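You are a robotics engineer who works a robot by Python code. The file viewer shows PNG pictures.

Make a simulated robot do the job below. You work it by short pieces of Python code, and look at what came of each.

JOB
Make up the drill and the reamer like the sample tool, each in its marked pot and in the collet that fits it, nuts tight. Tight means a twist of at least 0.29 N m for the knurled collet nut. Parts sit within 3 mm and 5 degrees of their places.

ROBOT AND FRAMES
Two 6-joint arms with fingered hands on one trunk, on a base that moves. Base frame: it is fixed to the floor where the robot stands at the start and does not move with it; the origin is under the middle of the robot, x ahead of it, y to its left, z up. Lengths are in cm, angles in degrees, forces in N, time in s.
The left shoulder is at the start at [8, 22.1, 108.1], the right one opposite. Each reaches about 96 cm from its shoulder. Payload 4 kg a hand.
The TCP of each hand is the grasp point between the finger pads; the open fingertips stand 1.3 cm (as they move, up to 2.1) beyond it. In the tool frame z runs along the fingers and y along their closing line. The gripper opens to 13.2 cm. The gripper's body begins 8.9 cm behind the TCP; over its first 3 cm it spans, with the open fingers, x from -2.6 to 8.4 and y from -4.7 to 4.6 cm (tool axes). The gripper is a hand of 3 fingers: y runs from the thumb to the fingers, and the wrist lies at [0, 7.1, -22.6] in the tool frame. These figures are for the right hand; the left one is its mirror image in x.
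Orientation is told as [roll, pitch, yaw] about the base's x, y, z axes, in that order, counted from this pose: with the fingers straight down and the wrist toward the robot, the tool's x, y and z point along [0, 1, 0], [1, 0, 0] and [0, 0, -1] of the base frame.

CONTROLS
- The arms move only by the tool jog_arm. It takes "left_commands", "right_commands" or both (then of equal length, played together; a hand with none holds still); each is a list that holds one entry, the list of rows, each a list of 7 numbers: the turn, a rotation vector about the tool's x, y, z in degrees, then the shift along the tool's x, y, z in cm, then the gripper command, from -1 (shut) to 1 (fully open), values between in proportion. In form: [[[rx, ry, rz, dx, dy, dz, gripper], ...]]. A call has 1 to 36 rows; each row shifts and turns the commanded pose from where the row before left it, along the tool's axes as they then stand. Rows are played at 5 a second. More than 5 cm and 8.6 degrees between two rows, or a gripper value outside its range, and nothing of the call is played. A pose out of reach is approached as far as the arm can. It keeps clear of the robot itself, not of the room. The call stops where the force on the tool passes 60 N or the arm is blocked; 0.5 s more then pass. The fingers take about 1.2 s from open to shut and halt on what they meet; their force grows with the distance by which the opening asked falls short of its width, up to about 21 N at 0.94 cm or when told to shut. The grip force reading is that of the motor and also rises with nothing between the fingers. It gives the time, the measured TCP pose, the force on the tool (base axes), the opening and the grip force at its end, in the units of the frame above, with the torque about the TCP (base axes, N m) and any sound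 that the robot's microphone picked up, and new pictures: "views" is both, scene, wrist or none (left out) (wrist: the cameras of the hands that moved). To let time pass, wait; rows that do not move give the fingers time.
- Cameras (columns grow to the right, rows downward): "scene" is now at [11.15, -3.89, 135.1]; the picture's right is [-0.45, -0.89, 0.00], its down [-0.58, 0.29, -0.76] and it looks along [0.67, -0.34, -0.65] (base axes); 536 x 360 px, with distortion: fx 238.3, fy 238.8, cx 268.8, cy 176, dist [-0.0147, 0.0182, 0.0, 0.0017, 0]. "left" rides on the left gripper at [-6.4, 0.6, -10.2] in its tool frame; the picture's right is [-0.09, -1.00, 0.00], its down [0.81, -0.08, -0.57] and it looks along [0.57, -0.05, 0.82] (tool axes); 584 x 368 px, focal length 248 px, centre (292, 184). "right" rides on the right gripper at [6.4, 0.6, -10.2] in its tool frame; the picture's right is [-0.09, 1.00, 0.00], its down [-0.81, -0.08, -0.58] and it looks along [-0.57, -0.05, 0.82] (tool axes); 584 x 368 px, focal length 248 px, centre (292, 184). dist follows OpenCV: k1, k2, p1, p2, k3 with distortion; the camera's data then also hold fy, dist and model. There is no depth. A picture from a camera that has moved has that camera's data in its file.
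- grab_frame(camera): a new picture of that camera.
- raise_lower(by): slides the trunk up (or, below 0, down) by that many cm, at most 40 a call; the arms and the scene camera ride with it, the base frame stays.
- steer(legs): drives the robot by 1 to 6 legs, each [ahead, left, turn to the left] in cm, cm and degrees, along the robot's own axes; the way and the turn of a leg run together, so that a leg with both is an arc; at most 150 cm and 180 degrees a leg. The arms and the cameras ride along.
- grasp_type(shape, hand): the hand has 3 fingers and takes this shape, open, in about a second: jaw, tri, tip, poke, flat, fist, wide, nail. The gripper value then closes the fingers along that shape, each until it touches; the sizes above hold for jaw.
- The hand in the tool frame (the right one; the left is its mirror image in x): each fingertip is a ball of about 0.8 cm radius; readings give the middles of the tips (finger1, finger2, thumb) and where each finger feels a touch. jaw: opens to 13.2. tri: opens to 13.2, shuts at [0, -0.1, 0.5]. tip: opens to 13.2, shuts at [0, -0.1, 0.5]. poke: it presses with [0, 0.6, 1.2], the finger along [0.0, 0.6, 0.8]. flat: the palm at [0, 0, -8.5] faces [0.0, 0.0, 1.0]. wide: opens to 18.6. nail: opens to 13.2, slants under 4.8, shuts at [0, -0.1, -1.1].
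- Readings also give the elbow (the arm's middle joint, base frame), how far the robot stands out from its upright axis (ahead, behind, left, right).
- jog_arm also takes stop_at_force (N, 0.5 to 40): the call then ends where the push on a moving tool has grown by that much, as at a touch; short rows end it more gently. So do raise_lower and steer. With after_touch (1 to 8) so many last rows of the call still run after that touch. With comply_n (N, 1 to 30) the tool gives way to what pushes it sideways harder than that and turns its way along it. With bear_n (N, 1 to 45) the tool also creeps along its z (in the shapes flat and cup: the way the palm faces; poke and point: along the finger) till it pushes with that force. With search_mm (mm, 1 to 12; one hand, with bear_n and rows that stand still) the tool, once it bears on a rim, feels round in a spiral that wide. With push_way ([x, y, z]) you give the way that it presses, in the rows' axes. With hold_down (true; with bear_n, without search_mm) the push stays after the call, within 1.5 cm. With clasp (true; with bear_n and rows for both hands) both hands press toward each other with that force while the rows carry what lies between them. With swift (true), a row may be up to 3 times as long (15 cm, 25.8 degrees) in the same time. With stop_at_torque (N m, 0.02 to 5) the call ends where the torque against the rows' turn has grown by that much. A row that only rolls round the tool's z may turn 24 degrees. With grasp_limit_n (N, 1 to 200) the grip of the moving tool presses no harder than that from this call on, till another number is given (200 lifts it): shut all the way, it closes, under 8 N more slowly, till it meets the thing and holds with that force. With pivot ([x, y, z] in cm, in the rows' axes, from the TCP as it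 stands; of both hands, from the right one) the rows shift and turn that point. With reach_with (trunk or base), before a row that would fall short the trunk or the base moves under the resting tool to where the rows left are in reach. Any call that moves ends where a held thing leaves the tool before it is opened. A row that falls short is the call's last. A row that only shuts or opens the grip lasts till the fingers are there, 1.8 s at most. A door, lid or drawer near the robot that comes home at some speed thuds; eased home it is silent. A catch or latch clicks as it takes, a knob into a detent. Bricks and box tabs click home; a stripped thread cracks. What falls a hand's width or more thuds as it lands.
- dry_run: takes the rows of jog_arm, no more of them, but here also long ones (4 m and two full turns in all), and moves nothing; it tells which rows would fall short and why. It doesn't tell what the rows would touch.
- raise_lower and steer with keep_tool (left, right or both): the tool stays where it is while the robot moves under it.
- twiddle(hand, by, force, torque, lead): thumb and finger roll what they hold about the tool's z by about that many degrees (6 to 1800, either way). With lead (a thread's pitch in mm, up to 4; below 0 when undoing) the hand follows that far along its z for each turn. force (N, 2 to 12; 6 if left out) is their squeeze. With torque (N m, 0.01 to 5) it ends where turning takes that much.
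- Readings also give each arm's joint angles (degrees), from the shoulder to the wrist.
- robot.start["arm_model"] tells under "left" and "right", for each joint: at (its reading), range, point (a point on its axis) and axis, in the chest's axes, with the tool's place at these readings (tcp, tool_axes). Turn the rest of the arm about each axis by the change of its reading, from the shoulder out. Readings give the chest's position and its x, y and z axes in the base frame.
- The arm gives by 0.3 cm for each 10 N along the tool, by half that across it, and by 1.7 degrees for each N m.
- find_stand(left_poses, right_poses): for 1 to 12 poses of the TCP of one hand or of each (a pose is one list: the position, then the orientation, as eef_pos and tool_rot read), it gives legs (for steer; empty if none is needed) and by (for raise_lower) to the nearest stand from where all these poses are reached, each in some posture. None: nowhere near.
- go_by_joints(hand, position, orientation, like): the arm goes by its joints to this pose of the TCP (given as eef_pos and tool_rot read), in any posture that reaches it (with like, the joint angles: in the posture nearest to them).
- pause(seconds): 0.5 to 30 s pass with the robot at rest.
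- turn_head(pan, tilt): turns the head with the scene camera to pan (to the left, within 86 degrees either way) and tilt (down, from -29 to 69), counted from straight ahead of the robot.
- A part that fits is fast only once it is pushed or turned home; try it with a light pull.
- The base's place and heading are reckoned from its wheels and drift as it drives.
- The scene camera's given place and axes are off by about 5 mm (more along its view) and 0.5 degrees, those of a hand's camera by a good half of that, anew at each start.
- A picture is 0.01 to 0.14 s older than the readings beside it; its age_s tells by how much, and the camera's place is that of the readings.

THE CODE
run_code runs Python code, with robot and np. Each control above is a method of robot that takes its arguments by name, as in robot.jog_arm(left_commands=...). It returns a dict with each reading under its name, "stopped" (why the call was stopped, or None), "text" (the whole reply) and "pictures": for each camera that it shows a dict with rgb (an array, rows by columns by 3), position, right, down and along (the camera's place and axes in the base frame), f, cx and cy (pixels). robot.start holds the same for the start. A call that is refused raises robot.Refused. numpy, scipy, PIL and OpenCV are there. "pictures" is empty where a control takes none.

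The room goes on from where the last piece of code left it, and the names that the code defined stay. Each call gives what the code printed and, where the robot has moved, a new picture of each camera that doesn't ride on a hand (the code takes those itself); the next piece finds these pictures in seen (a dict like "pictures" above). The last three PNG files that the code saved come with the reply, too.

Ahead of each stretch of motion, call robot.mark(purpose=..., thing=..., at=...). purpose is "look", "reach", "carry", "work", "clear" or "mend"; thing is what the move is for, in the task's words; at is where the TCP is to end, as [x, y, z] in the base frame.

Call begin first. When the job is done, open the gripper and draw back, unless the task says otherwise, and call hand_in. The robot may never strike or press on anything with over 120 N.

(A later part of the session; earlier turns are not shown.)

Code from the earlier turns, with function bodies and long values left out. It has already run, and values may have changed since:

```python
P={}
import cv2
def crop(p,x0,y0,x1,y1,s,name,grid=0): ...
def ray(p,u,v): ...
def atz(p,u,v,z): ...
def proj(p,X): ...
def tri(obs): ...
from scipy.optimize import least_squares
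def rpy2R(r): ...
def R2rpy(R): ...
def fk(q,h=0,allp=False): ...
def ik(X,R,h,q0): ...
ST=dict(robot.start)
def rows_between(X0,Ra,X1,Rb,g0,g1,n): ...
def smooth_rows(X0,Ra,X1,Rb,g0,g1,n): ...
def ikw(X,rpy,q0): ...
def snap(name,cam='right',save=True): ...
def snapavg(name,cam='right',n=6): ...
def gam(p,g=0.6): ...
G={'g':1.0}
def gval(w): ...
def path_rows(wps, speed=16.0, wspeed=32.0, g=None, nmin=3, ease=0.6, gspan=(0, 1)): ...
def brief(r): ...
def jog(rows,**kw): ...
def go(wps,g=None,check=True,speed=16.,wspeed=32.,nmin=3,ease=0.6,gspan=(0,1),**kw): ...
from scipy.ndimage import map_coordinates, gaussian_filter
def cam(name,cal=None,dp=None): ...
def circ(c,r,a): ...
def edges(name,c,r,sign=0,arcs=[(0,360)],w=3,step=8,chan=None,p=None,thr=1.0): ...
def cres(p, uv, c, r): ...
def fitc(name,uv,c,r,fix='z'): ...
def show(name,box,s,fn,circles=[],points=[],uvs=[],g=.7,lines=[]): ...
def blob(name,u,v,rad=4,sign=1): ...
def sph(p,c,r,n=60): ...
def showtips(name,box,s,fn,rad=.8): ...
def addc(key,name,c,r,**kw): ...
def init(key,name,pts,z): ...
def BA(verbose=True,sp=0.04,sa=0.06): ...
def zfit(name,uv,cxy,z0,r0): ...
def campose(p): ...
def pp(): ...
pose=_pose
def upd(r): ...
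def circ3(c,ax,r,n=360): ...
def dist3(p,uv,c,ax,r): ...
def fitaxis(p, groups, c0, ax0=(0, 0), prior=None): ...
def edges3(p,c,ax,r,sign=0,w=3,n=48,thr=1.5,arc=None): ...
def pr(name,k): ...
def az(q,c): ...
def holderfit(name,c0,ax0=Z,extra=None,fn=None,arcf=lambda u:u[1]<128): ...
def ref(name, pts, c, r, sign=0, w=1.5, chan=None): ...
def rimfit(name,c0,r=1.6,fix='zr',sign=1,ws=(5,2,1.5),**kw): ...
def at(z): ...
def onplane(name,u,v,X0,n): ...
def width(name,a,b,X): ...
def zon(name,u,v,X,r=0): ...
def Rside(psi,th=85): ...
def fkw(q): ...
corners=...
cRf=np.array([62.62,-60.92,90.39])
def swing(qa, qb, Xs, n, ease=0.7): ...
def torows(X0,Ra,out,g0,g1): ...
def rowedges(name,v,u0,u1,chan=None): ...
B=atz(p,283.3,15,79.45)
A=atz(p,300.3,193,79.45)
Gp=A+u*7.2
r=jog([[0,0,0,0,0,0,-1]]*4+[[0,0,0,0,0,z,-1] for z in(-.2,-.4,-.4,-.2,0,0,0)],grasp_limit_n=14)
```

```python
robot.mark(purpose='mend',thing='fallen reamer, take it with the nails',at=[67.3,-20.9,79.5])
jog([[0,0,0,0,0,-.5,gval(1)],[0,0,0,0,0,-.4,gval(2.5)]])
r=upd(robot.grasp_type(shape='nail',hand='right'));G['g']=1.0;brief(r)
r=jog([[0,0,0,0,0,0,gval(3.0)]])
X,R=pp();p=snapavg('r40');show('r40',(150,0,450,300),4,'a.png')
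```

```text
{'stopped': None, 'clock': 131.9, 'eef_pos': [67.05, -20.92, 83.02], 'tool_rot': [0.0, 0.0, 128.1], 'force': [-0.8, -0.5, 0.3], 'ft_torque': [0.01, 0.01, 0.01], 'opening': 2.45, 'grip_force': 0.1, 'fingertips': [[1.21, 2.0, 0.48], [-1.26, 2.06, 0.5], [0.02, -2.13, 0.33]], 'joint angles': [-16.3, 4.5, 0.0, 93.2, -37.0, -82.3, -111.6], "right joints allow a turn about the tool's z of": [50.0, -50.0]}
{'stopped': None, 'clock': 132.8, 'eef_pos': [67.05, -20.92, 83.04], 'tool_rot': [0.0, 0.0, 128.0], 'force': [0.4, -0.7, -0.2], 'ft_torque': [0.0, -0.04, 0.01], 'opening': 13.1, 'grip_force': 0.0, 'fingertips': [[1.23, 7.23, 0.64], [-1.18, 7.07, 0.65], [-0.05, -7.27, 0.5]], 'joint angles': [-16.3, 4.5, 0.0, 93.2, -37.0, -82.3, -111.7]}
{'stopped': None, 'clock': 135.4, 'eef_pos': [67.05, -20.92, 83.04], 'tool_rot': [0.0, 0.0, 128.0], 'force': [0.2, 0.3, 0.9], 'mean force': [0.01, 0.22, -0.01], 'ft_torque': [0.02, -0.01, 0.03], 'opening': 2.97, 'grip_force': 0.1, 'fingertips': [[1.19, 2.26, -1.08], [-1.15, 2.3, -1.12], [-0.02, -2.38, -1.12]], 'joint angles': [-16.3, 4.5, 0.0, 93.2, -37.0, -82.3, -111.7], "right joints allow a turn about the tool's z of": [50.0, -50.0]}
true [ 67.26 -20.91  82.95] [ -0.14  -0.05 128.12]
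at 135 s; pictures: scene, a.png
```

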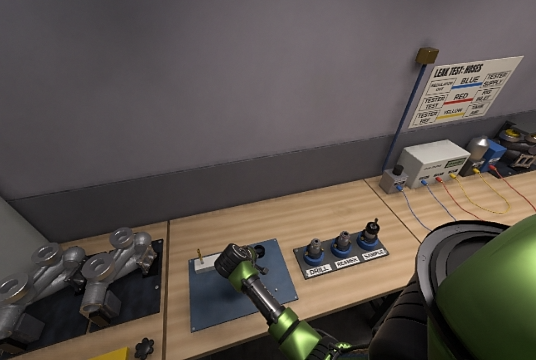

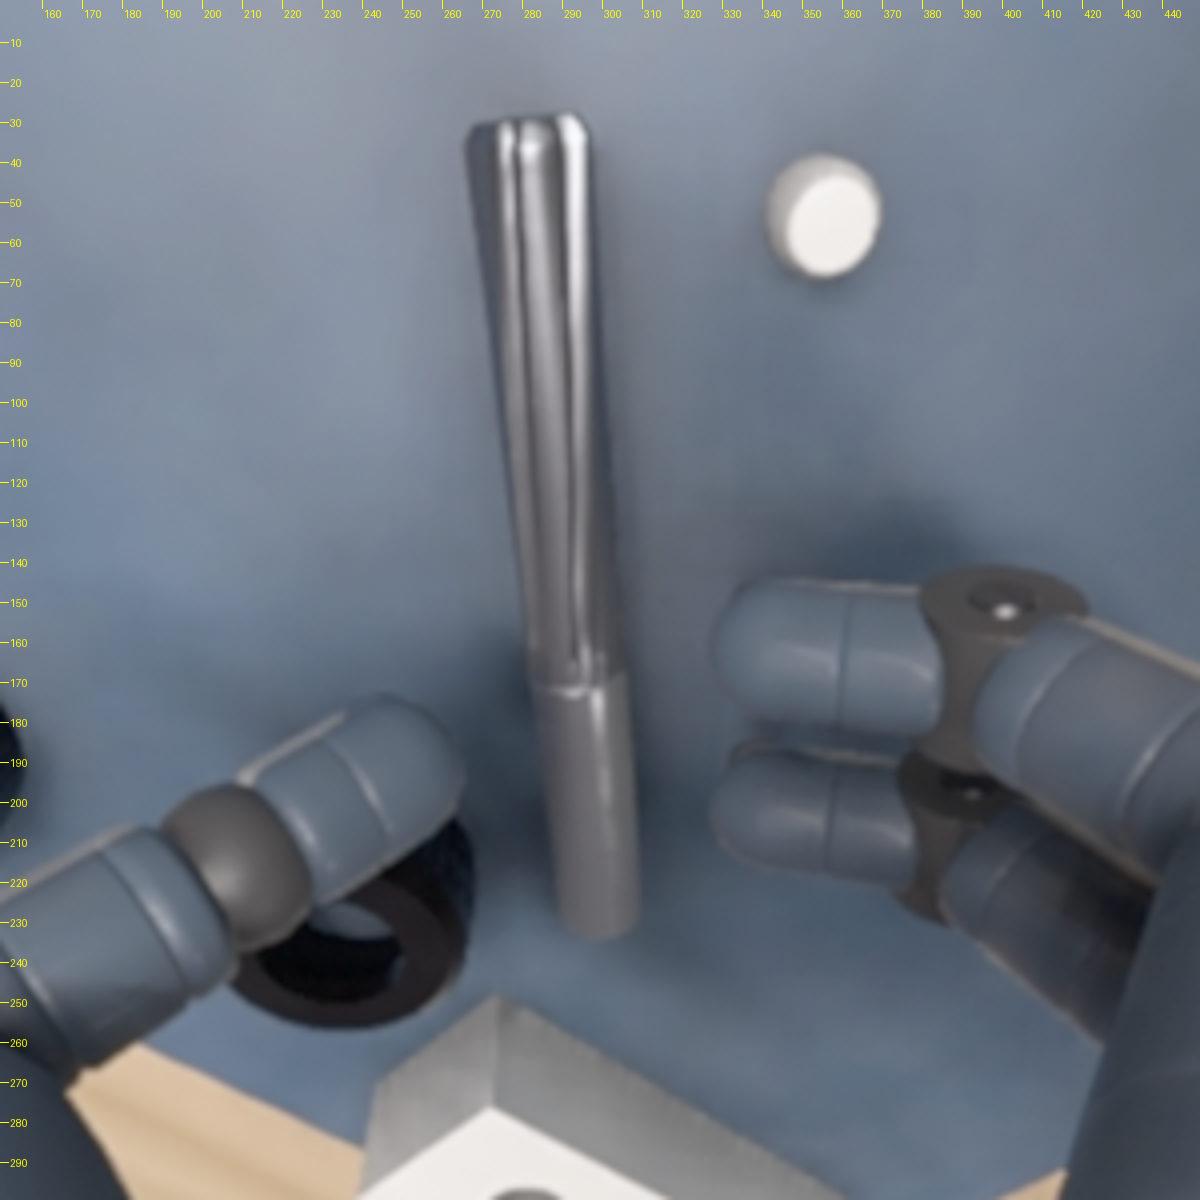

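```python
p=cam('r40');B=atz(p,281,29,79.55);M=atz(p,294,170,79.55);A=atz(p,299,228.5,79.55);L=np.linalg.norm(B-A);u=(B-A)/L
print(A,M,B,'len',L,az(B,A))
Gp=(A+B)/2+u*.1;Rb=rpy2R([0,0,az(B,A)-90]);Xg=np.array([Gp[0],Gp[1],79.35])-Rb@[0,-.04,0]
go([(Xg,Rb)],speed=5)
r=jog([[0,0,0,0,0,.2,G['g']]]*6,stop_at_force=2)
r=jog([[0,0,0,0,0,0,G['g']]]*2,bear_n=3)
pp();snapavg('r41')
r=jog([[0,0,0,0,0,0,-1]]*4,bear_n=3,grasp_limit_n=5)
X,R=pp();p=snapavg('r42');show('r42',(200,0,400,320),4,'a.png',points=[Gp])
```

```text
[ 73.24 -16.68  79.55] [ 68.88 -19.94  79.55] [ 62.53 -24.74  79.55] len 13.401851187264839 -143.00679897497648
{'stopped': None, 'clock': 136.7, 'eef_pos': [67.65, -20.7, 79.36], 'tool_rot': [0.3, 0.0, 127.1], 'force': [0.5, 0.0, -0.6], 'ft_torque': [-0.02, 0.01, -0.01], 'opening': 2.94, 'grip_force': 0.1, 'fingertips': [[1.19, 2.26, -1.08], [-1.16, 2.24, -0.99], [-0.02, -2.38, -1.12]], 'joint angles': [-16.3, 5.9, 0.0, 85.5, -37.9, -78.0, -107.2], "right joints allow a turn about the tool's z of": [70.0, -50.0]}
{'stopped': "stopped in row 6 (right hand): the force on the tool changed by as much as was asked; the commanded pose now lies on the row's line, as far along as the tool got", 'clock': 138.5, 'eef_pos': [67.66, -20.77, 78.68], 'tool_rot': [0.3, 0.0, 127.1], 'force': [0.2, -0.8, -0.7], 'ft_torque': [-0.01, 0.02, 0.0], 'opening': 2.97, 'grip_force': 0.0, 'fingertips': [[1.19, 2.26, -1.08], [-1.16, 2.24, -0.99], [-0.02, -2.38, -1.12]], 'joint angles': [-16.3, 5.9, 0.0, 84.4, -38.1, -77.1, -106.5], "right joints allow a turn about the tool's z of": [70.0, -50.0], 'stopped in row 6 (right hand)': "the force on the tool changed by as much as was asked; the commanded pose now lies on the row's line, as far along as the tool got"}
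{'stopped': None, 'clock': 139.3, 'eef_pos': [67.64, -20.8, 78.69], 'tool_rot': [0.1, 0.1, 127.2], 'force': [0.5, -1.0, 3.0], 'mean force': [-0.1, -0.14, 1.91], 'ft_torque': [-0.06, -0.06, 0.0], 'opening': 2.98, 'grip_force': 0.0, 'fingertips': [[1.19, 2.26, -1.08], [-1.16, 2.24, -0.99], [-0.02, -2.38, -1.12]], 'touch': [None, None, [0.04, -2.22, -0.2]], 'joint angles': [-16.3, 5.9, 0.0, 84.2, -38.2, -76.8, -106.3], "right joints allow a turn about the tool's z of": [70.0, -50.0]}
true [ 67.74 -20.78  78.64] [ -0.04   0.08 127.2 ]
{'stopped': None, 'clock': 141.2, 'eef_pos': [67.74, -20.73, 78.58], 'tool_rot': [0.2, 0.0, 127.2], 'force': [-0.6, 1.2, 3.4], 'mean force': [0.28, 0.82, 1.65], 'ft_torque': [-0.01, 0.02, 0.0], 'opening': 1.47, 'grip_force': 4.9, 'fingertips': [[1.22, 1.45, -1.12], [-1.21, 1.39, -1.09], [-0.02, -1.49, -1.25]], 'touch': [[1.15, 0.72, -1.11], [-1.19, 0.84, -1.15], [0.01, -1.0, -0.93]], 'joint angles': [-16.3, 6.0, 0.0, 83.9, -38.1, -76.8, -106.3], "right joints allow a turn about the tool's z of": [70.0, -50.0]}
true [ 67.7  -20.81  78.48] [ -0.05  -0.07 127.2 ]
at 141 s; pictures: scene, a.png
```

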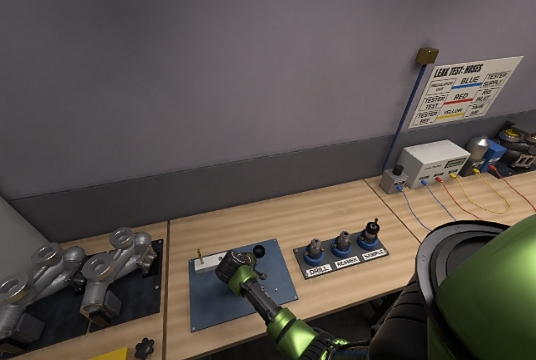

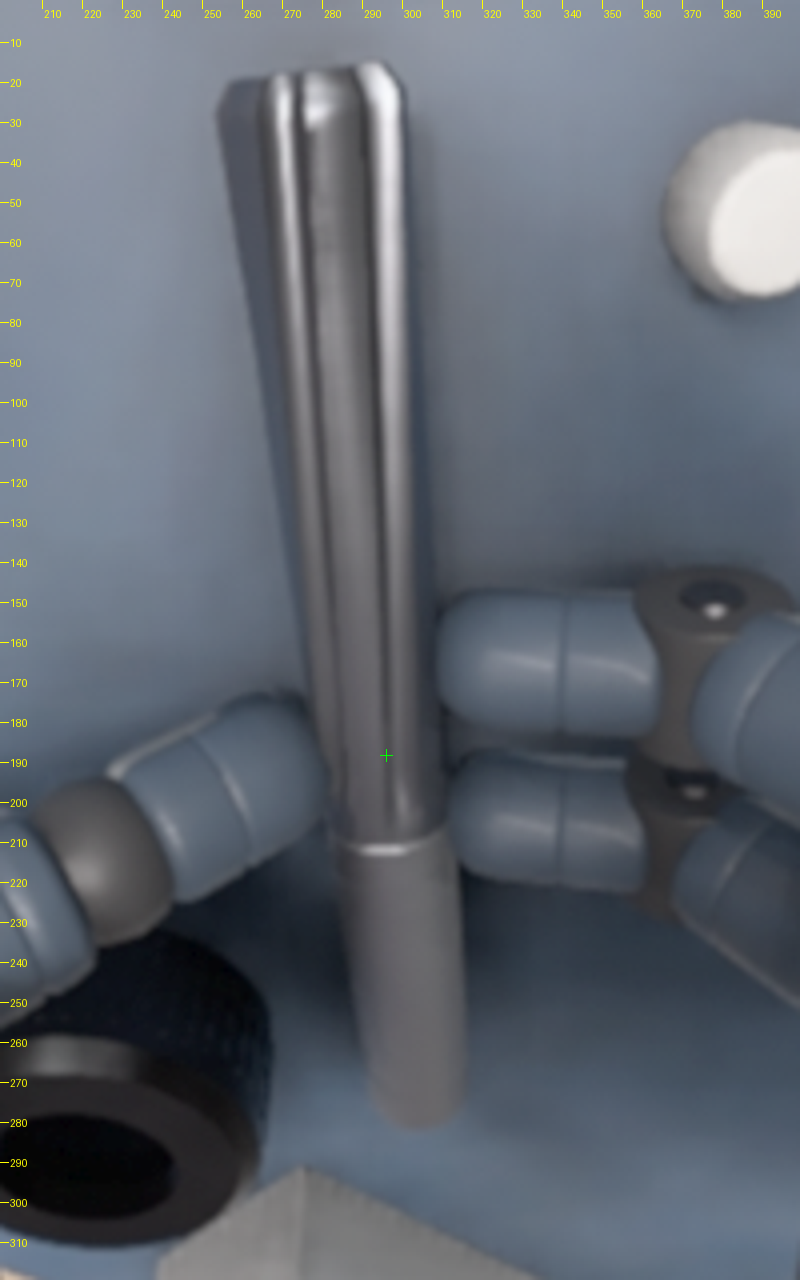

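```python
r=jog([[0,0,0,0,0,z,-1] for z in(-.2,-.5,-.5,-.2,0,0)],grasp_limit_n=5)
X,R=pp();p=snapavg('r43');show('r43',(200,0,400,320),3,'a.png')
if not r['stopped']:
    r=upd(robot.pause(seconds=1.5));brief(r)
    p=snapavg('r44');show('r44',(200,0,400,320),3,'b.png')
    d=np.abs(P['r44']['rgb'].astype(int)-P['r43']['rgb']).mean(2);print(d.max(),d[0:300,240:330].mean())
```

```text
{'stopped': 'stopped in row 6 (right hand): the held thing left the tool; the commanded pose is now the measured one', 'clock': 142.7, 'eef_pos': [67.76, -20.85, 79.76], 'tool_rot': [0.1, -0.1, 127.2], 'force': [-0.6, 0.2, 2.6], 'mean force': [-0.4, 0.71, -0.4], 'ft_torque': [0.0, 0.01, -0.03], 'opening': 0.27, 'grip_force': 4.6, 'fingertips': [[1.22, 1.05, -1.02], [-1.23, 1.02, -0.97], [0.02, -1.08, -1.17]], 'touch': [[1.17, 0.59, -0.22], [-1.11, 0.53, -0.33], [-0.14, -0.73, -0.16]], 'joint angles': [-16.3, 5.8, 0.0, 86.3, -37.8, -78.4, -107.6], "right joints allow a turn about the tool's z of": [60.0, -50.0], 'stopped in row 6 (right hand)': 'the held thing left the tool; the commanded pose is now the measured one'}
true [ 67.88 -20.91  79.8 ] [  0.03  -0.04 127.27]
at 143 s; pictures: scene, a.png
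```

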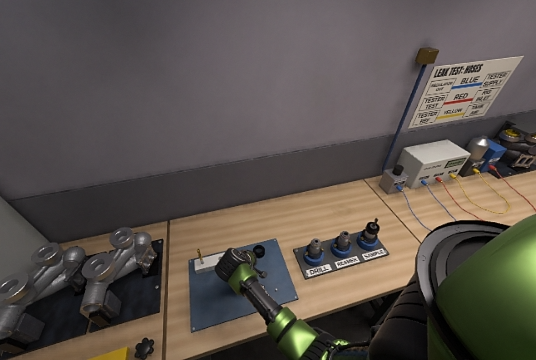

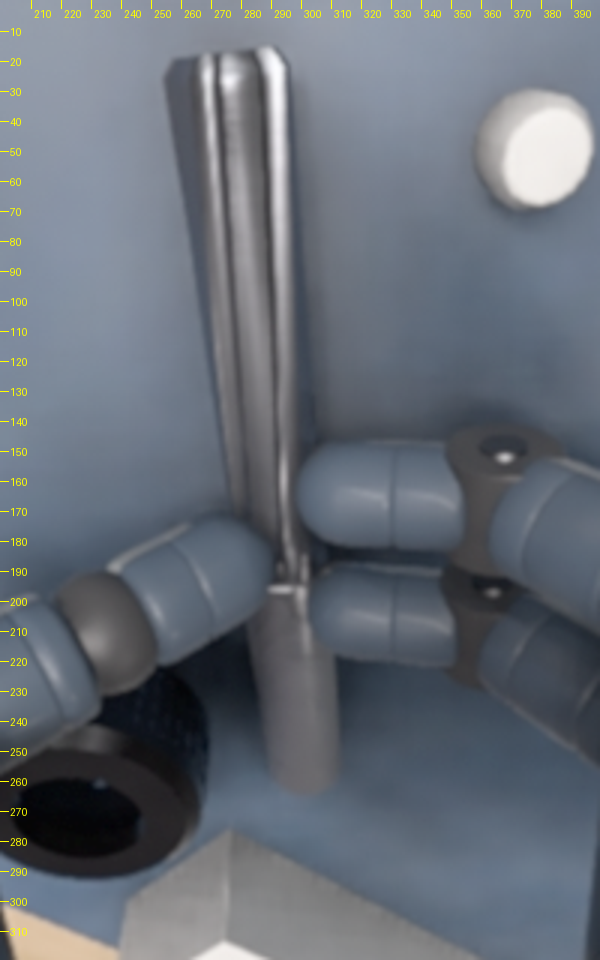

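```python
r=jog([[0,0,0,0,0,0,gval(2.7)]])
X,R=pp();p=snapavg('r44');p=cam('r44')
show('r44',(200,0,400,320),3,'a.png',lines=[(A,B)])
```

```text
{'stopped': None, 'clock': 143.9, 'eef_pos': [67.65, -20.91, 79.65], 'tool_rot': [0.2, -0.1, 127.2], 'force': [0.9, -0.5, 0.5], 'mean force': [-0.2, 0.18, 1.04], 'ft_torque': [0.02, 0.0, -0.03], 'opening': 2.72, 'grip_force': 0.0, 'fingertips': [[1.18, 2.21, -1.06], [-1.23, 2.15, -0.97], [0.06, -2.32, -1.27]], 'joint angles': [-16.3, 5.8, 0.0, 86.2, -37.8, -78.4, -107.6], "right joints allow a turn about the tool's z of": [60.0, -50.0]}
true [ 67.66 -20.9   79.62] [  0.09  -0.04 127.12]
at 144 s; pictures: scene, a.png
```

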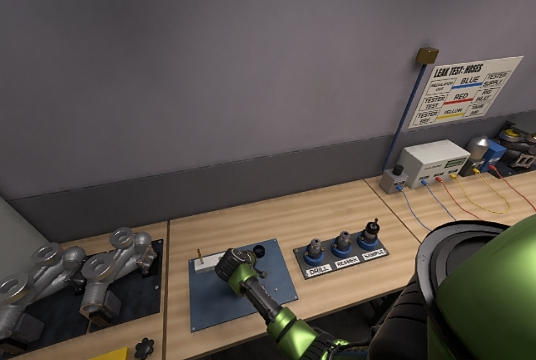

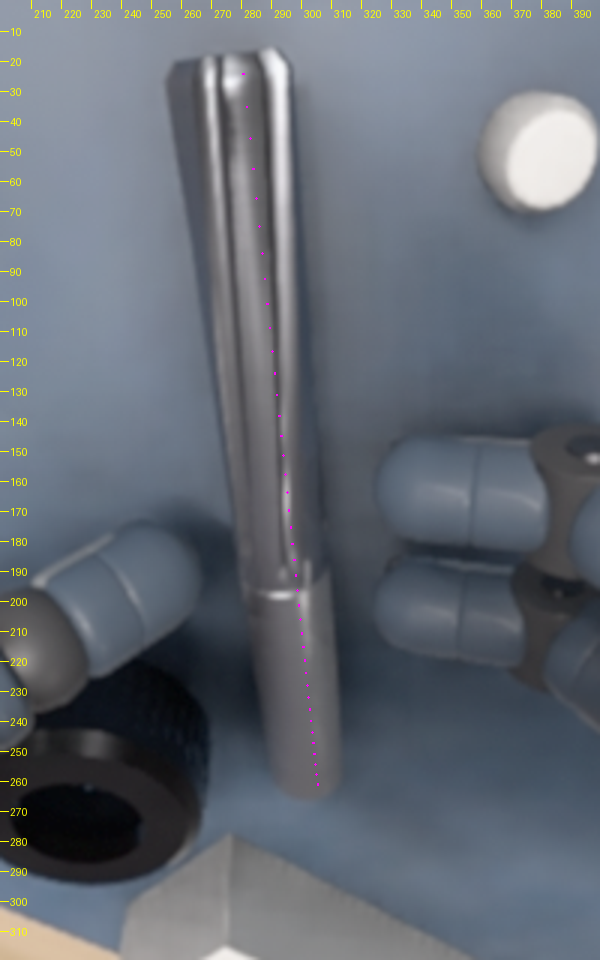

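```python
r=jog([[0,0,0,0,-.05,.4,G['g']],[0,0,0,0,-.05,.4,G['g']]])
r=jog([[0,0,0,0,0,0,G['g']]]*2,bear_n=2)
r=jog([[0,0,0,0,0,0,-1]]*6,grasp_limit_n=15)
X,R=pp();p=snapavg('r45');show('r45',(200,0,400,320),3,'a.png')
```

```text
{'stopped': None, 'clock': 144.8, 'eef_pos': [67.7, -20.9, 78.9], 'tool_rot': [0.2, -0.1, 127.2], 'force': [0.4, 0.1, 0.3], 'ft_torque': [0.01, -0.02, -0.01], 'opening': 2.72, 'grip_force': 0.0, 'fingertips': [[1.18, 2.21, -1.06], [-1.23, 2.15, -0.97], [0.06, -2.32, -1.27]], 'joint angles': [-16.2, 5.9, 0.0, 84.7, -38.0, -77.3, -106.8], "right joints allow a turn about the tool's z of": [70.0, -50.0]}
{'stopped': None, 'clock': 145.6, 'eef_pos': [67.7, -20.88, 78.79], 'tool_rot': [0.2, -0.1, 127.2], 'force': [0.0, -0.1, -0.6], 'mean force': [0.19, -0.14, 0.03], 'ft_torque': [-0.02, 0.01, -0.02], 'opening': 2.72, 'grip_force': 0.1, 'fingertips': [[1.18, 2.21, -1.06], [-1.23, 2.15, -0.97], [0.06, -2.32, -1.27]], 'joint angles': [-16.2, 6.0, 0.0, 84.4, -38.0, -77.1, -106.7], "right joints allow a turn about the tool's z of": [70.0, -50.0]}
{'stopped': None, 'clock': 147.8, 'eef_pos': [67.73, -20.84, 78.71], 'tool_rot': [0.2, -0.1, 127.2], 'force': [0.7, 0.0, -0.2], 'mean force': [-0.04, -0.02, 0.18], 'ft_torque': [-0.01, 0.0, -0.01], 'opening': 1.15, 'grip_force': 15.0, 'fingertips': [[1.23, 1.35, -1.11], [-1.24, 1.38, -1.1], [0.0, -1.37, -1.25]], 'touch': [[1.19, 0.89, -1.0], [-1.15, 0.68, -1.04], [0.04, -0.79, -1.07]], 'joint angles': [-16.2, 5.9, 0.0, 84.4, -38.0, -77.0, -106.6], "right joints allow a turn about the tool's z of": [70.0, -50.0]}
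true [ 67.71 -20.97  78.65] [  0.    -0.1  127.23]
at 148 s; pictures: scene, a.png
```

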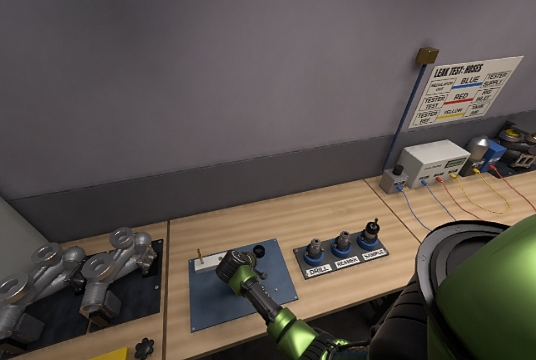

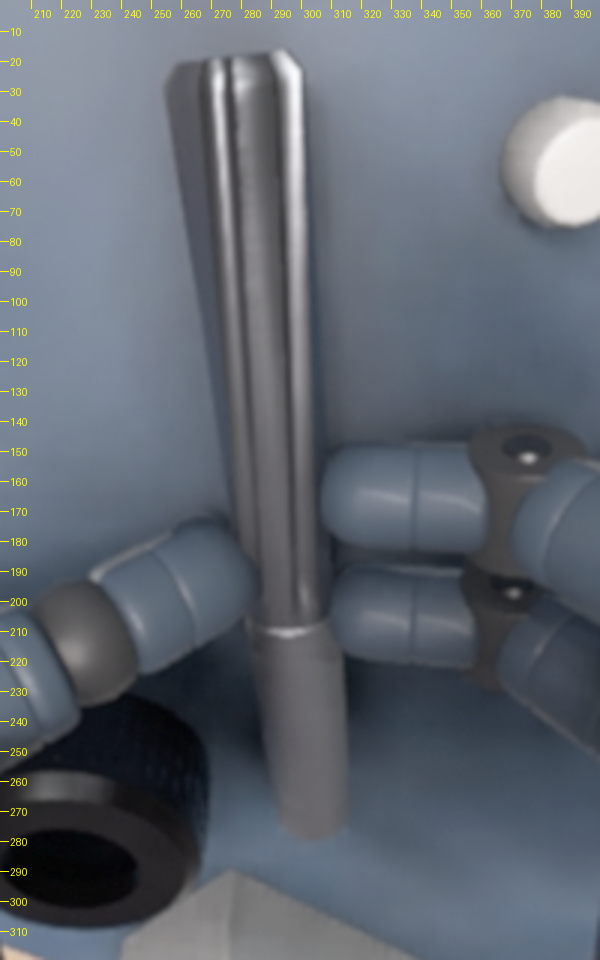

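```python
r=jog([[0,0,0,0,0,0,-1]]*5,grasp_limit_n=4,bear_n=5)
r=jog([[0,0,0,0,0,0,-1]]*6,grasp_limit_n=15)
X,R=pp();snapavg('r46')
r=jog([[0,0,0,0,0,z,-1] for z in(-.15,-.3,-.4,-.25,0,0,0)])
X,R=pp();p=snapavg('r47');show('r47',(200,0,400,320),3,'a.png')
```

```text
{'stopped': None, 'clock': 149.2, 'eef_pos': [67.69, -20.83, 78.61], 'tool_rot': [0.1, 0.0, 127.2], 'force': [-1.2, -0.8, 4.7], 'mean force': [-1.14, -0.48, 4.12], 'ft_torque': [0.02, 0.0, -0.01], 'opening': 1.17, 'grip_force': 3.9, 'fingertips': [[1.23, 1.35, -1.11], [-1.24, 1.38, -1.1], [0.0, -1.52, -1.22]], 'touch': [[1.16, 0.72, -1.01], [-1.14, 0.79, -0.93], [-0.01, -0.84, -1.08]], 'joint angles': [-16.2, 6.0, 0.0, 84.2, -38.0, -76.8, -106.5], "right joints allow a turn about the tool's z of": [70.0, -50.0]}
{'stopped': None, 'clock': 150.5, 'eef_pos': [67.68, -20.84, 78.57], 'tool_rot': [0.1, 0.0, 127.2], 'force': [-0.9, -0.4, 3.9], 'mean force': [-0.72, -0.56, 3.12], 'ft_torque': [-0.01, -0.01, 0.01], 'opening': 1.17, 'grip_force': 15.3, 'fingertips': [[1.27, 1.36, -1.23], [-1.24, 1.38, -1.1], [0.03, -1.53, -1.3]], 'touch': [[1.19, 0.79, -1.03], [-1.11, 0.68, -1.0], [-0.01, -0.8, -1.11]], 'joint angles': [-16.2, 6.0, 0.0, 84.1, -38.0, -76.8, -106.5], "right joints allow a turn about the tool's z of": [70.0, -50.0]}
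true [ 67.96 -21.01  78.57] [ -0.05  -0.15 127.21]
{'stopped': None, 'clock': 152.0, 'eef_pos': [67.8, -20.95, 79.58], 'tool_rot': [0.1, -0.1, 127.2], 'force': [-0.7, 0.7, -2.6], 'mean force': [0.05, -0.08, -1.86], 'ft_torque': [0.04, 0.0, 0.01], 'opening': 1.18, 'grip_force': 15.1, 'fingertips': [[1.24, 1.29, -1.15], [-1.24, 1.38, -1.1], [0.03, -1.53, -1.3]], 'touch': [[1.18, 0.69, -1.05], [-1.16, 0.7, -0.99], [0.02, -0.76, -1.09]], 'joint angles': [-16.2, 5.9, 0.0, 85.9, -37.8, -78.2, -107.5], "right joints allow a turn about the tool's z of": [70.0, -50.0]}
true [ 67.96 -20.8   79.44] [  0.01  -0.1  127.22]
at 152 s; pictures: scene, a.png
```

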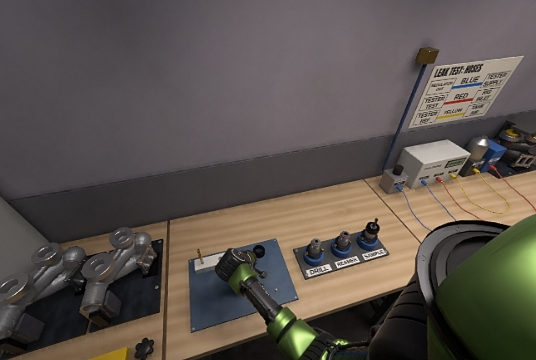

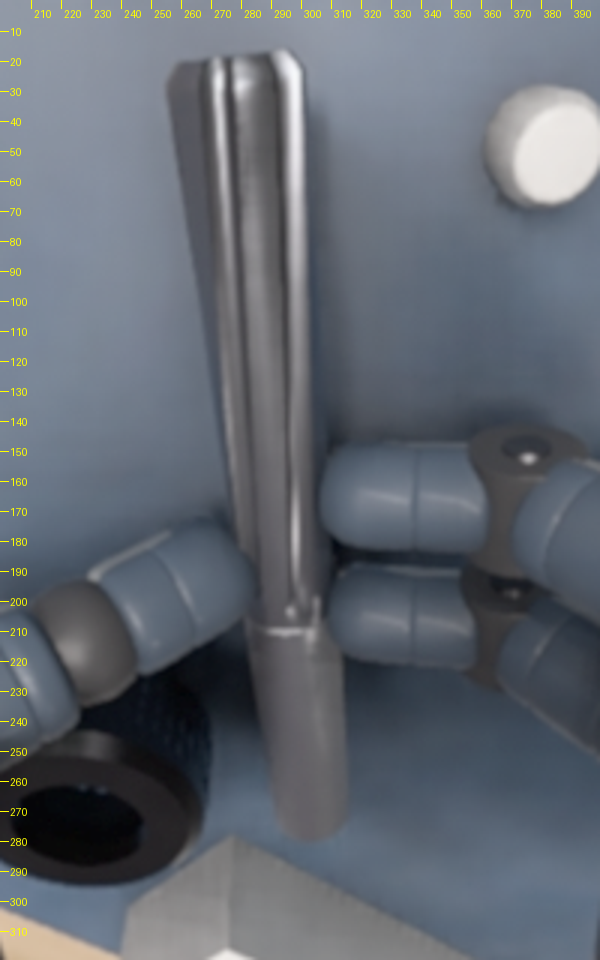

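```python
r=upd(robot.pause(seconds=2));brief(r)
p=snapavg('r48')
def shift(a,b,box):
    x0,y0,x1,y1=box;A_=P[a]['rgb'][y0:y1,x0:x1].astype(np.float32).mean(2);B_=P[b]['rgb'][y0:y1,x0:x1].astype(np.float32).mean(2)
    W=np.eye(2,3,dtype=np.float32);cc,W=cv2.findTransformECC(A_,B_,W,cv2.MOTION_TRANSLATION,(3,50,1e-5));return W[:,2].round(2),round(cc,3)
for a,b in[('r46','r47'),('r47','r48')]:
    print(a,b,'tip',shift(a,b,(245,5,310,45)),'junction',shift(a,b,(284,200,310,220)),'foot',shift(a,b,(282,255,322,290)))
qa=np.array(ST['right_joint angles']);Rs=Rside(5,88);Xb=np.array([68,-24,90]);qb,e=ikw(Xb,Rs,[5,-5,0,90,85,-55,5]);print(qa,qb.round(),e)
X0,Ra,out=swing(qa,qb,[[67.8,-21,85],[67.8,-22,88.5],Xb],36,.5)
q=qa
for Xi,Ri in out[1::3]:
    q,e=ikw(Xi,Ri,q);W=Xi+corners@Ri.T;print(Xi.round(1),q.round(),round(e,2),'low',W[W[:,2].argmin()].round(),'foot',(Xi+Ri@[-6.8,0,-1]).round(1),'g',(-Ri[2]).round(2))
```

```text
{'stopped': None, 'clock': 154.0, 'eef_pos': [67.78, -20.99, 79.54], 'tool_rot': [0.2, -0.1, 127.2], 'force': [-0.8, 0.1, -1.9], 'mean force': [0.14, 0.24, -2.08], 'ft_torque': [0.0, -0.01, -0.01], 'opening': 1.13, 'grip_force': 15.1, 'fingertips': [[1.24, 1.29, -1.15], [-1.24, 1.38, -1.1], [0.03, -1.53, -1.3]], 'touch': [[1.24, 0.67, -1.02], [-1.13, 0.74, -0.98], [-0.02, -0.81, -1.07]], 'joint angles': [-16.2, 5.8, 0.0, 85.9, -37.8, -78.1, -107.5]}
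r46 r47 tip (array([1.13, 0.15], dtype=float32), 0.986) junction (array([ 1.11, -0.66], dtype=float32), 0.863) foot (array([ 0.91, -9.41], dtype=float32), 0.861)
r47 r48 tip (array([-2.13,  0.11], dtype=float32), 0.986) junction (array([-0.58, -0.18], dtype=float32), 0.98) foot (array([-0.28,  0.24], dtype=float32), 0.896)
[ -16.2    5.8    0.    85.9  -37.8  -78.1 -107.5] [ 15. -17.   0.  89.  99. -61. -19.] 2.4717287013187524e-14
[ 67.9 -20.8  80. ] [ -14.    6.    0.   87.  -33.  -78. -107.] 0.0 low [ 70. -23.  79.] foot [ 73.5 -17.1  81.4] g [ 0.05 -0.08  1.  ]
[ 67.9 -20.9  81.2] [  -8.    5.    0.   91.  -23.  -80. -106.] 0.0 low [ 69. -23.  79.] foot [ 73.9 -18.   83.2] g [ 0.14 -0.23  0.96]
[ 67.8 -20.9  82.6] [  -2.    4.    0.   93.  -11.  -82. -103.] 0.0 low [ 69. -23.  80.] foot [ 74.1 -19.5  84.9] g [ 0.21 -0.42  0.88]
[ 67.8 -20.9  84. ] [  4.   3.   0.  94.   1. -84. -97.] 0.0 low [ 69. -22.  81.] foot [ 74.3 -21.3  86.3] g [ 0.23 -0.62  0.75]
[ 67.8 -21.   85.4] [ 11.   2.   0.  94.  14. -86. -88.] 0.0 low [ 68. -22.  82.] foot [ 74.1 -23.3  87. ] g [ 0.16 -0.81  0.57]
[ 67.8 -21.3  86.6] [ 16.  -1.   0.  92.  27. -86. -78.] 0.0 low [ 65. -30.  81.] foot [ 73.4 -25.3  87. ] g [-0.01 -0.93  0.38]
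[ 67.8 -21.6  87.7] [ 20.  -4.   0.  91.  40. -85. -67.] 0.0 low [ 63. -28.  81.] foot [ 72.2 -26.7  86.3] g [-0.24 -0.95  0.2 ]
[ 67.8 -22.   88.5] [ 22.  -7.   0.  90.  53. -83. -55.] 0.0 low [ 61. -25.  81.] foot [ 70.7 -27.3  85.2] g [-0.49 -0.87  0.07]
[ 67.8 -22.5  89.1] [ 22. -10.   0.  89.  65. -79. -43.] 0.0 low [ 60. -22.  82.] foot [ 69.3 -27.1  84.2] g [-0.72 -0.69  0.  ]
[ 67.9 -23.   89.5] [ 20. -13.   0.  89.  77. -73. -33.] 0.0 low [ 60. -19.  84.] foot [ 68.1 -26.3  83.5] g [-0.88 -0.47 -0.02]
[ 67.9 -23.5  89.8] [ 18. -15.   0.  89.  87. -67. -25.] 0.0 low [ 61. -18.  86.] foot [ 67.3 -25.3  83.2] g [-0.97 -0.24 -0.  ]
[ 68.  -23.9  90. ] [ 15. -17.   0.  89.  96. -62. -20.] 0.0 low [ 56. -25.  87.] foot [ 66.9 -24.4  83.2] g [-1.   -0.05  0.03]
at 154 s; pictures: scene
```

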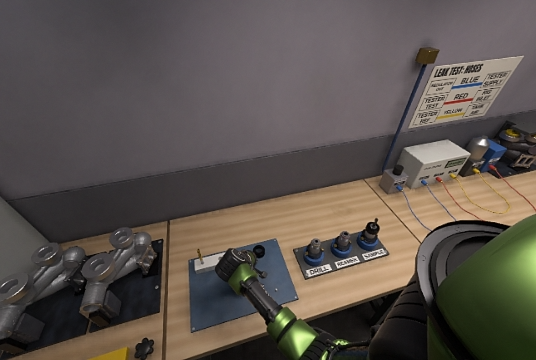

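```python
X0,Ra,out=swing(qa,qb,[[67.8,-21,86.5],[67.8,-22,91],[68,-24,91.5]],34,.5);rows=torows(X0,Ra,out,-1,-1)
print(np.linalg.norm(rows[:,:3],axis=1).max(),min((Xi+corners@Ri.T)[:,2].min() for Xi,Ri in out[10:]))
assert 'every row is in reach' in robot.dry_run(right_commands=[rows.tolist()])['text']
robot.mark(purpose='carry',thing='reamer, turned upright, into the red collet',at=[63.5,-61.5,92.5])
r=jog(rows.tolist())
X,R=pp();p=snapavg('r49');show('r49',(200,0,400,320),3,'a.png');show('r48',(200,0,400,320),3,'b.png')
```

```text
7.7451636221517015 82.80574007368301
{'stopped': None, 'clock': 162.2, 'eef_pos': [67.8, -24.02, 91.54], 'tool_rot': [88.0, -0.1, -85.1], 'force': [-1.3, -0.3, -2.4], 'ft_torque': [0.02, -0.06, 0.01], 'opening': 1.06, 'grip_force': 15.1, 'fingertips': [[1.16, 1.16, -1.13], [-1.16, 1.2, -1.15], [0.03, -1.53, -1.3]], 'touch': [[1.25, 0.72, -0.97], [-1.14, 0.63, -1.0], [-0.03, -0.83, -1.16]], 'joint angles': [14.9, -18.8, 0.0, 93.4, 97.1, -60.4, -15.7], "right joints allow a turn about the tool's z of": [70.0, -250.0]}
true [ 67.92 -24.06  91.54] [ 87.77  -0.18 -85.18]
at 162 s; pictures: scene, a.png, b.png
```

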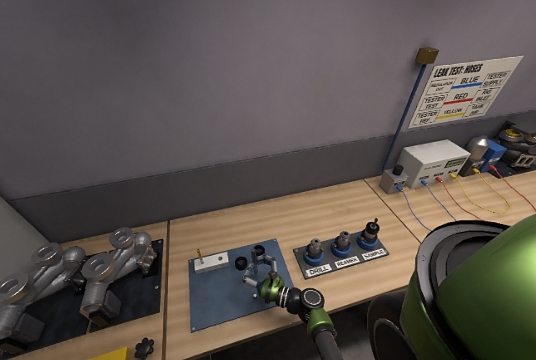

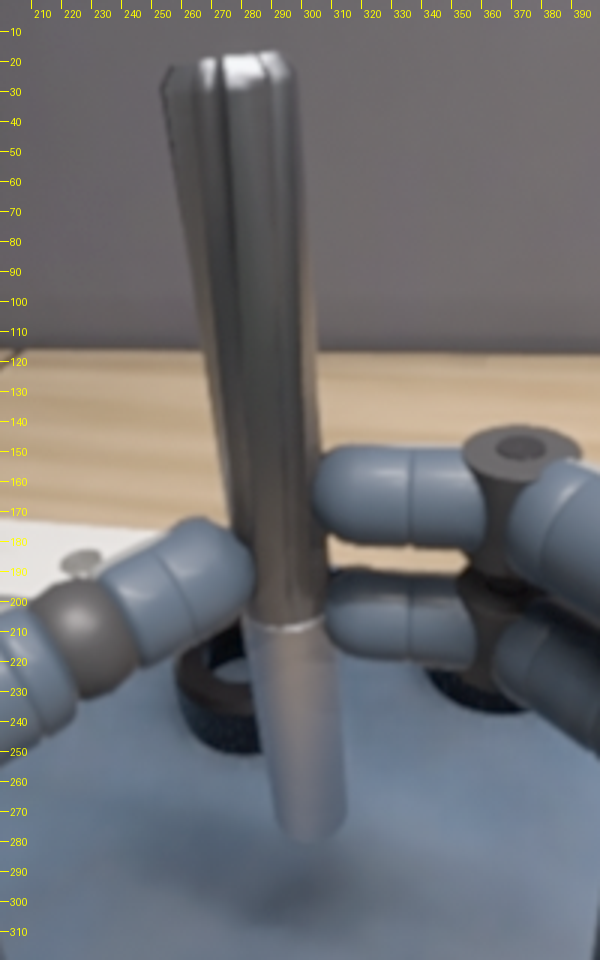

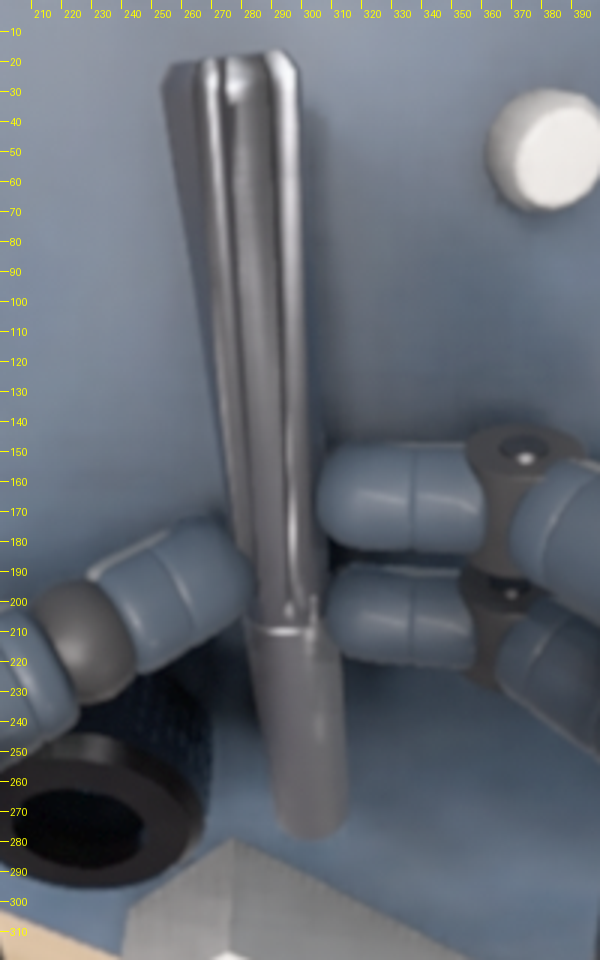

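```python
def tray(name,u,v):
    p=cam(name);o,d=ray(p,u,v);return p['R'].T@(o-p['X']),p['R'].T@d
def tat(name,u,v,z):
    o,d=tray(name,u,v);return o+d*(z-o[2])/d[2]
for u_,v_,z in[(276.3,40,-.95),(287,130,-.95),(297,215,-.95),(302.5,268,-.95),(303,280,-1.75)]: print(tat('r49',u_,v_,z))
FT=np.array([-6.7,-.12,-.95])
X,R=pose();Rp=Rside(-35,90);Xh=cRf+[0,0,1.3]-Rp@FT;print(Xh)
r=go([(X+[-.3,-5,4.5],Rside(0,89)),([66.2,-47,99.8],Rside(-24,90)),(Xh,Rp)],speed=12,ease=.9)
X,R=pp();p=snapavg('r50');show('r50',(0,0,584,368),2,'a.png',circles=[(cRf,.88)]);show('r50',(255,195,355,335),8,'b.png',circles=[(cRf,.88)])
```

```text
[ 6.01 -0.14 -0.95]
[ 2.79 -0.14 -0.95]
[-1.92 -0.14 -0.95]
[-6.35 -0.19 -0.95]
[-6.41 -0.2  -1.75]
[ 63.33 -61.56  98.39]
{'stopped': None, 'clock': 166.2, 'eef_pos': [63.29, -61.39, 98.44], 'tool_rot': [90.1, 0.0, -125.0], 'force': [0.5, -0.9, -2.3], 'ft_torque': [0.0, -0.03, 0.01], 'opening': 1.06, 'grip_force': 15.2, 'fingertips': [[1.16, 1.16, -1.13], [-1.19, 1.19, -1.29], [0.03, -1.53, -1.3]], 'touch': [[1.1, 0.71, -0.98], [-1.24, 0.68, -0.97], [0.01, -0.79, -1.11]], 'joint angles': [57.3, -8.2, 0.0, 94.8, 91.9, -62.3, -4.0], "right joints allow a turn about the tool's z of": [80.0, -240.0]}
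true [ 63.37 -61.32  98.34] [  89.88   -0.   -125.  ]
at 166 s; pictures: scene, a.png, b.png
```

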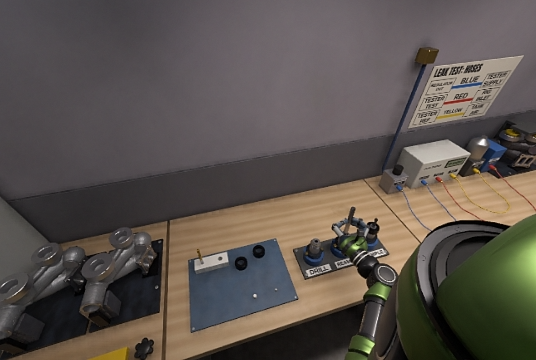

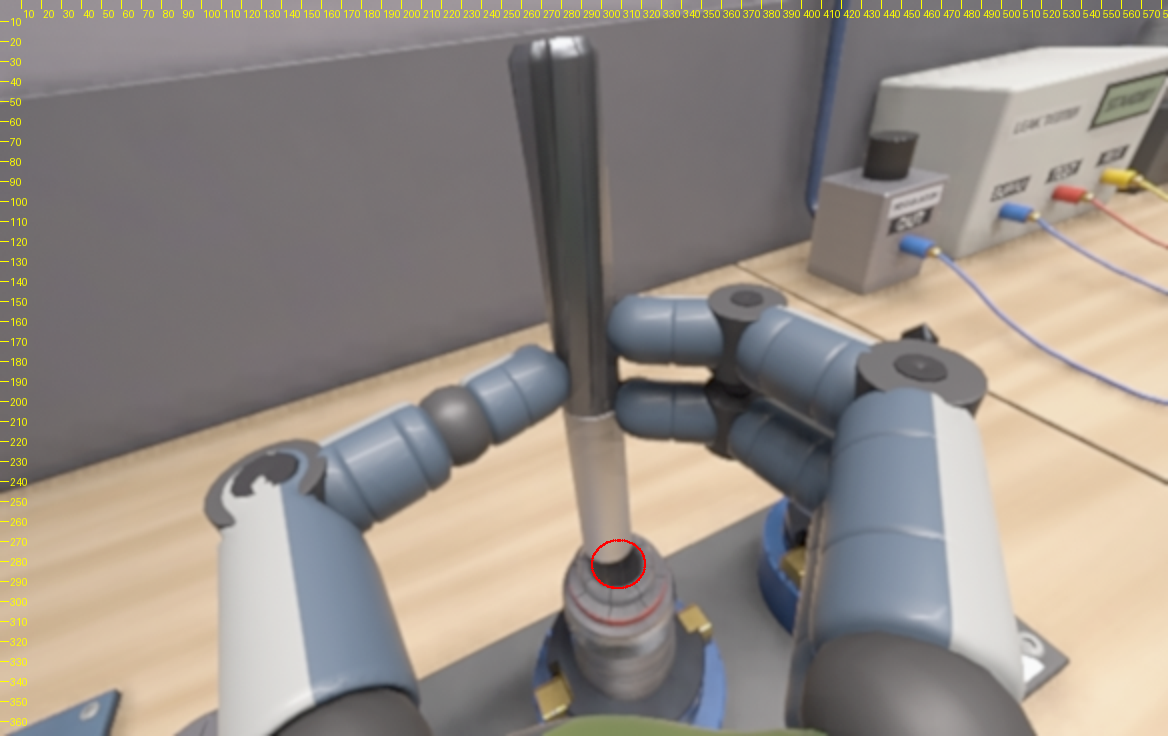

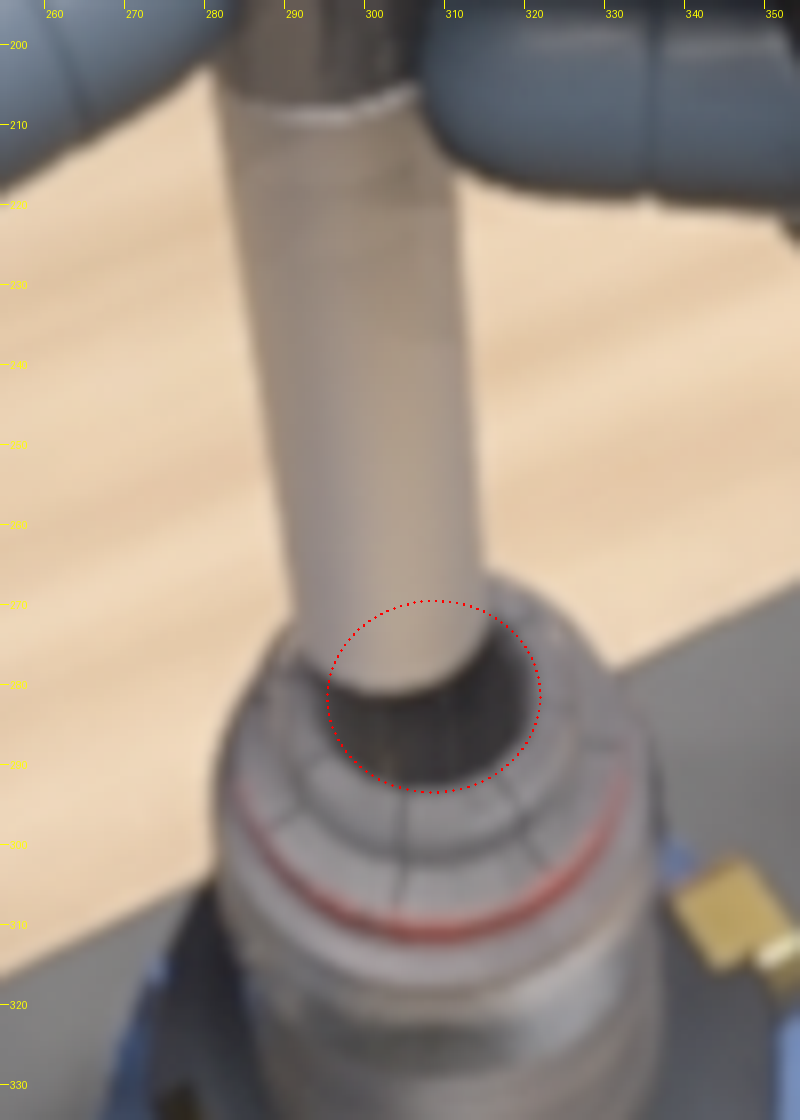

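```python
p=cam('r50');X,R=p['X'],p['R']
uv=edges('r50',cRf,.85,sign=1,w=2.5,arcs=[(50,235)],step=8);cc,_,e=fitc('r50',uv,cRf,.85,fix='zr');print('collet',cc,e,'tool',R.T@(cc-X))
def sil(name,vs,u0,u1,signs=(-1,1),chan=None):
    out=[]
    for v in vs:
        s,val=rowedges(name,v,u0(v),u1(v),chan);g_=np.gradient(gaussian_filter(val,4),.1);m=len(s)//2
        out.append((v,s[:m][(g_[:m]*signs[0]).argmax()],s[m:][(g_[m:]*signs[1]).argmax()]))
    return np.array(out)
def rodfit(name,S,r,z0):
    # rod along about tool x: y=a+b x, z=c+d x ; tangent rays lie r from the axis
    rays=[(tray(name,u,v),sg) for v,ul,ur in S for u,sg in((ul,-1),(ur,1))]
    def f(w):
        P0=np.array([0,w[0],w[2]]);A_=np.array([1,w[1],w[3]]);res=[]
        for (o,d),sg in rays:
            n=np.cross(A_,d);n/=np.linalg.norm(n);n*=np.sign(n[1]);res.append(((o-P0)@n*sg-w[4])/.015)
        return np.r_[res,(w[2]-z0)/.1,(w[4]-r)/.05]
    return least_squares(f,[0,0,z0,0,r],loss='soft_l1').x
S=sil('r50',[40,60,80,100,225,235,245,255,262],lambda v:np.interp(v,[40,130,225,265],[248,262,278,285]),lambda v:np.interp(v,[40,130,225,265],[304,310,317,320]))
print(S);print(rodfit('r50',S,.8,-.95).round(3).tolist(),rodfit('r50',S[4:],.8,-.95).round(3).tolist())
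print(tat('r50',276,17.3,-1.55),tat('r50',303,281,-1.75))
```

```text
collet [ 62.65 -60.84  90.39] 0.2773263105034408 tool [-7.95  0.02 -0.85]
[[ 40.   254.9  297.7 ]
 [ 60.   258.31 298.31]
 [ 80.   261.72 298.82]
 [100.   264.83 299.53]
 [225.   283.9  312.3 ]
 [235.   285.55 313.05]
 [245.   287.   313.6 ]
 [255.   288.65 314.35]
 [262.   289.68 314.88]]
[-0.152, -0.005, -0.952, 0.092, 0.726] [-0.131, 0.005, -0.94, 0.005, 0.755]
[ 6.65 -0.03 -1.55] [-6.51 -0.21 -1.75]
at 166 s; pictures: none, as the robot has not moved
```

```python
d=np.array([-1.2,.18,.10])
r=jog([[0,0,0,*(d*w),-1] for w in(.3,.4,.3)])
X,R=pp();p=snapavg('r51');p=cam('r51')
uv=edges('r51',cRf,1.2,sign=0,w=2.5,arcs=[(40,250)],step=8);cc,rr,e=fitc('r51',uv,cRf,1.2);print('collet',cc,rr,e,'tool',R.T@(cc-X))
show('r51',(265,225,345,315),10,'a.png',uvs=uv,points=[cc])
```

```text
{'stopped': None, 'clock': 167.2, 'eef_pos': [63.22, -61.69, 97.35], 'tool_rot': [90.1, 0.0, -125.0], 'force': [-0.3, -0.2, -1.1], 'ft_torque': [-0.02, 0.03, 0.0], 'opening': 1.06, 'grip_force': 14.9, 'fingertips': [[1.16, 1.16, -1.13], [-1.19, 1.19, -1.29], [0.03, -1.53, -1.3]], 'touch': [[1.21, 0.64, -0.94], [-1.21, 0.62, -1.07], [-0.02, -0.75, -1.13]], 'joint angles': [57.8, -7.5, 0.0, 92.2, 92.9, -62.8, -6.1], "right joints allow a turn about the tool's z of": [80.0, -240.0]}
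true [ 63.18 -61.79  97.33] [  90.04   -0.06 -125.07]
collet [ 62.57 -60.96  90.39] 1.2402898670994562 0.365402668200273 tool [-6.93 -0.33 -0.98]
at 167 s; pictures: scene, a.png
```

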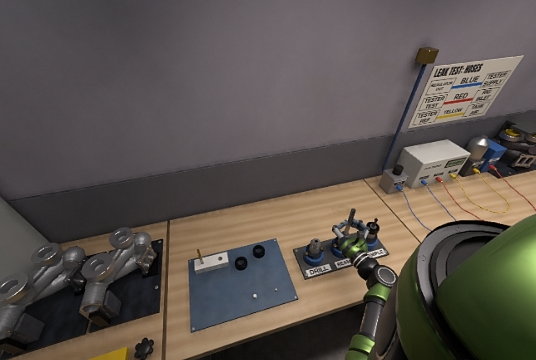

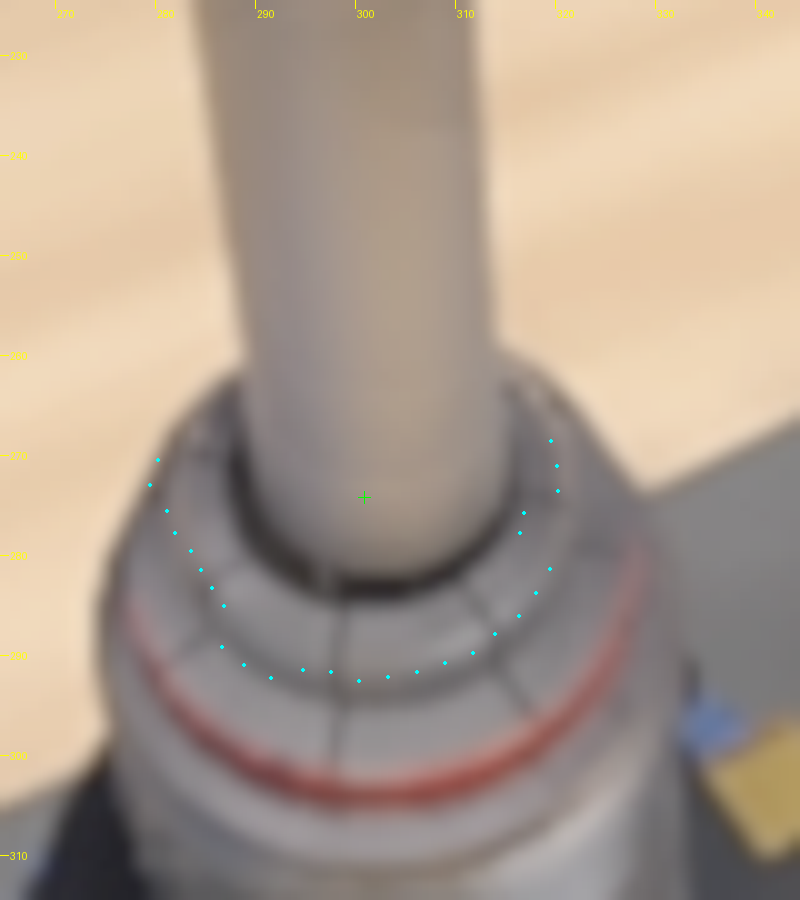

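```python
rows=[[0,0,0,-.1,-.05,0,-1],[0,0,0,-.15,-.02,0,-1],[0,0,0,-.2,0,0,-1],[0,0,0,-.25,0,0,-1],[0,0,0,-.3,0,0,-1]]+[[0,0,0,-.45,0,0,-1]]*8
r=jog(rows,stop_at_force=2.5)
X,R=pp();p=snapavg('r52');show('r52',(200,0,400,320),3,'a.png')
```

```text
{'stopped': None, 'clock': 170.6, 'eef_pos': [63.42, -61.72, 92.71], 'tool_rot': [90.1, 0.0, -125.0], 'force': [-1.4, -0.4, -1.5], 'ft_torque': [0.0, 0.04, 0.03], 'opening': 1.06, 'grip_force': 15.2, 'fingertips': [[1.16, 1.16, -1.13], [-1.19, 1.19, -1.29], [0.03, -1.53, -1.3]], 'touch': [[1.24, 0.65, -0.86], [-1.19, 0.68, -1.01], [0.0, -0.75, -1.13]], 'joint angles': [57.4, -5.5, 0.0, 82.3, 96.9, -63.2, -15.0], "right joints allow a turn about the tool's z of": [80.0, -240.0]}
true [ 63.4  -61.78  92.7 ] [  90.     -0.09 -125.06]
at 171 s; pictures: scene, a.png
```

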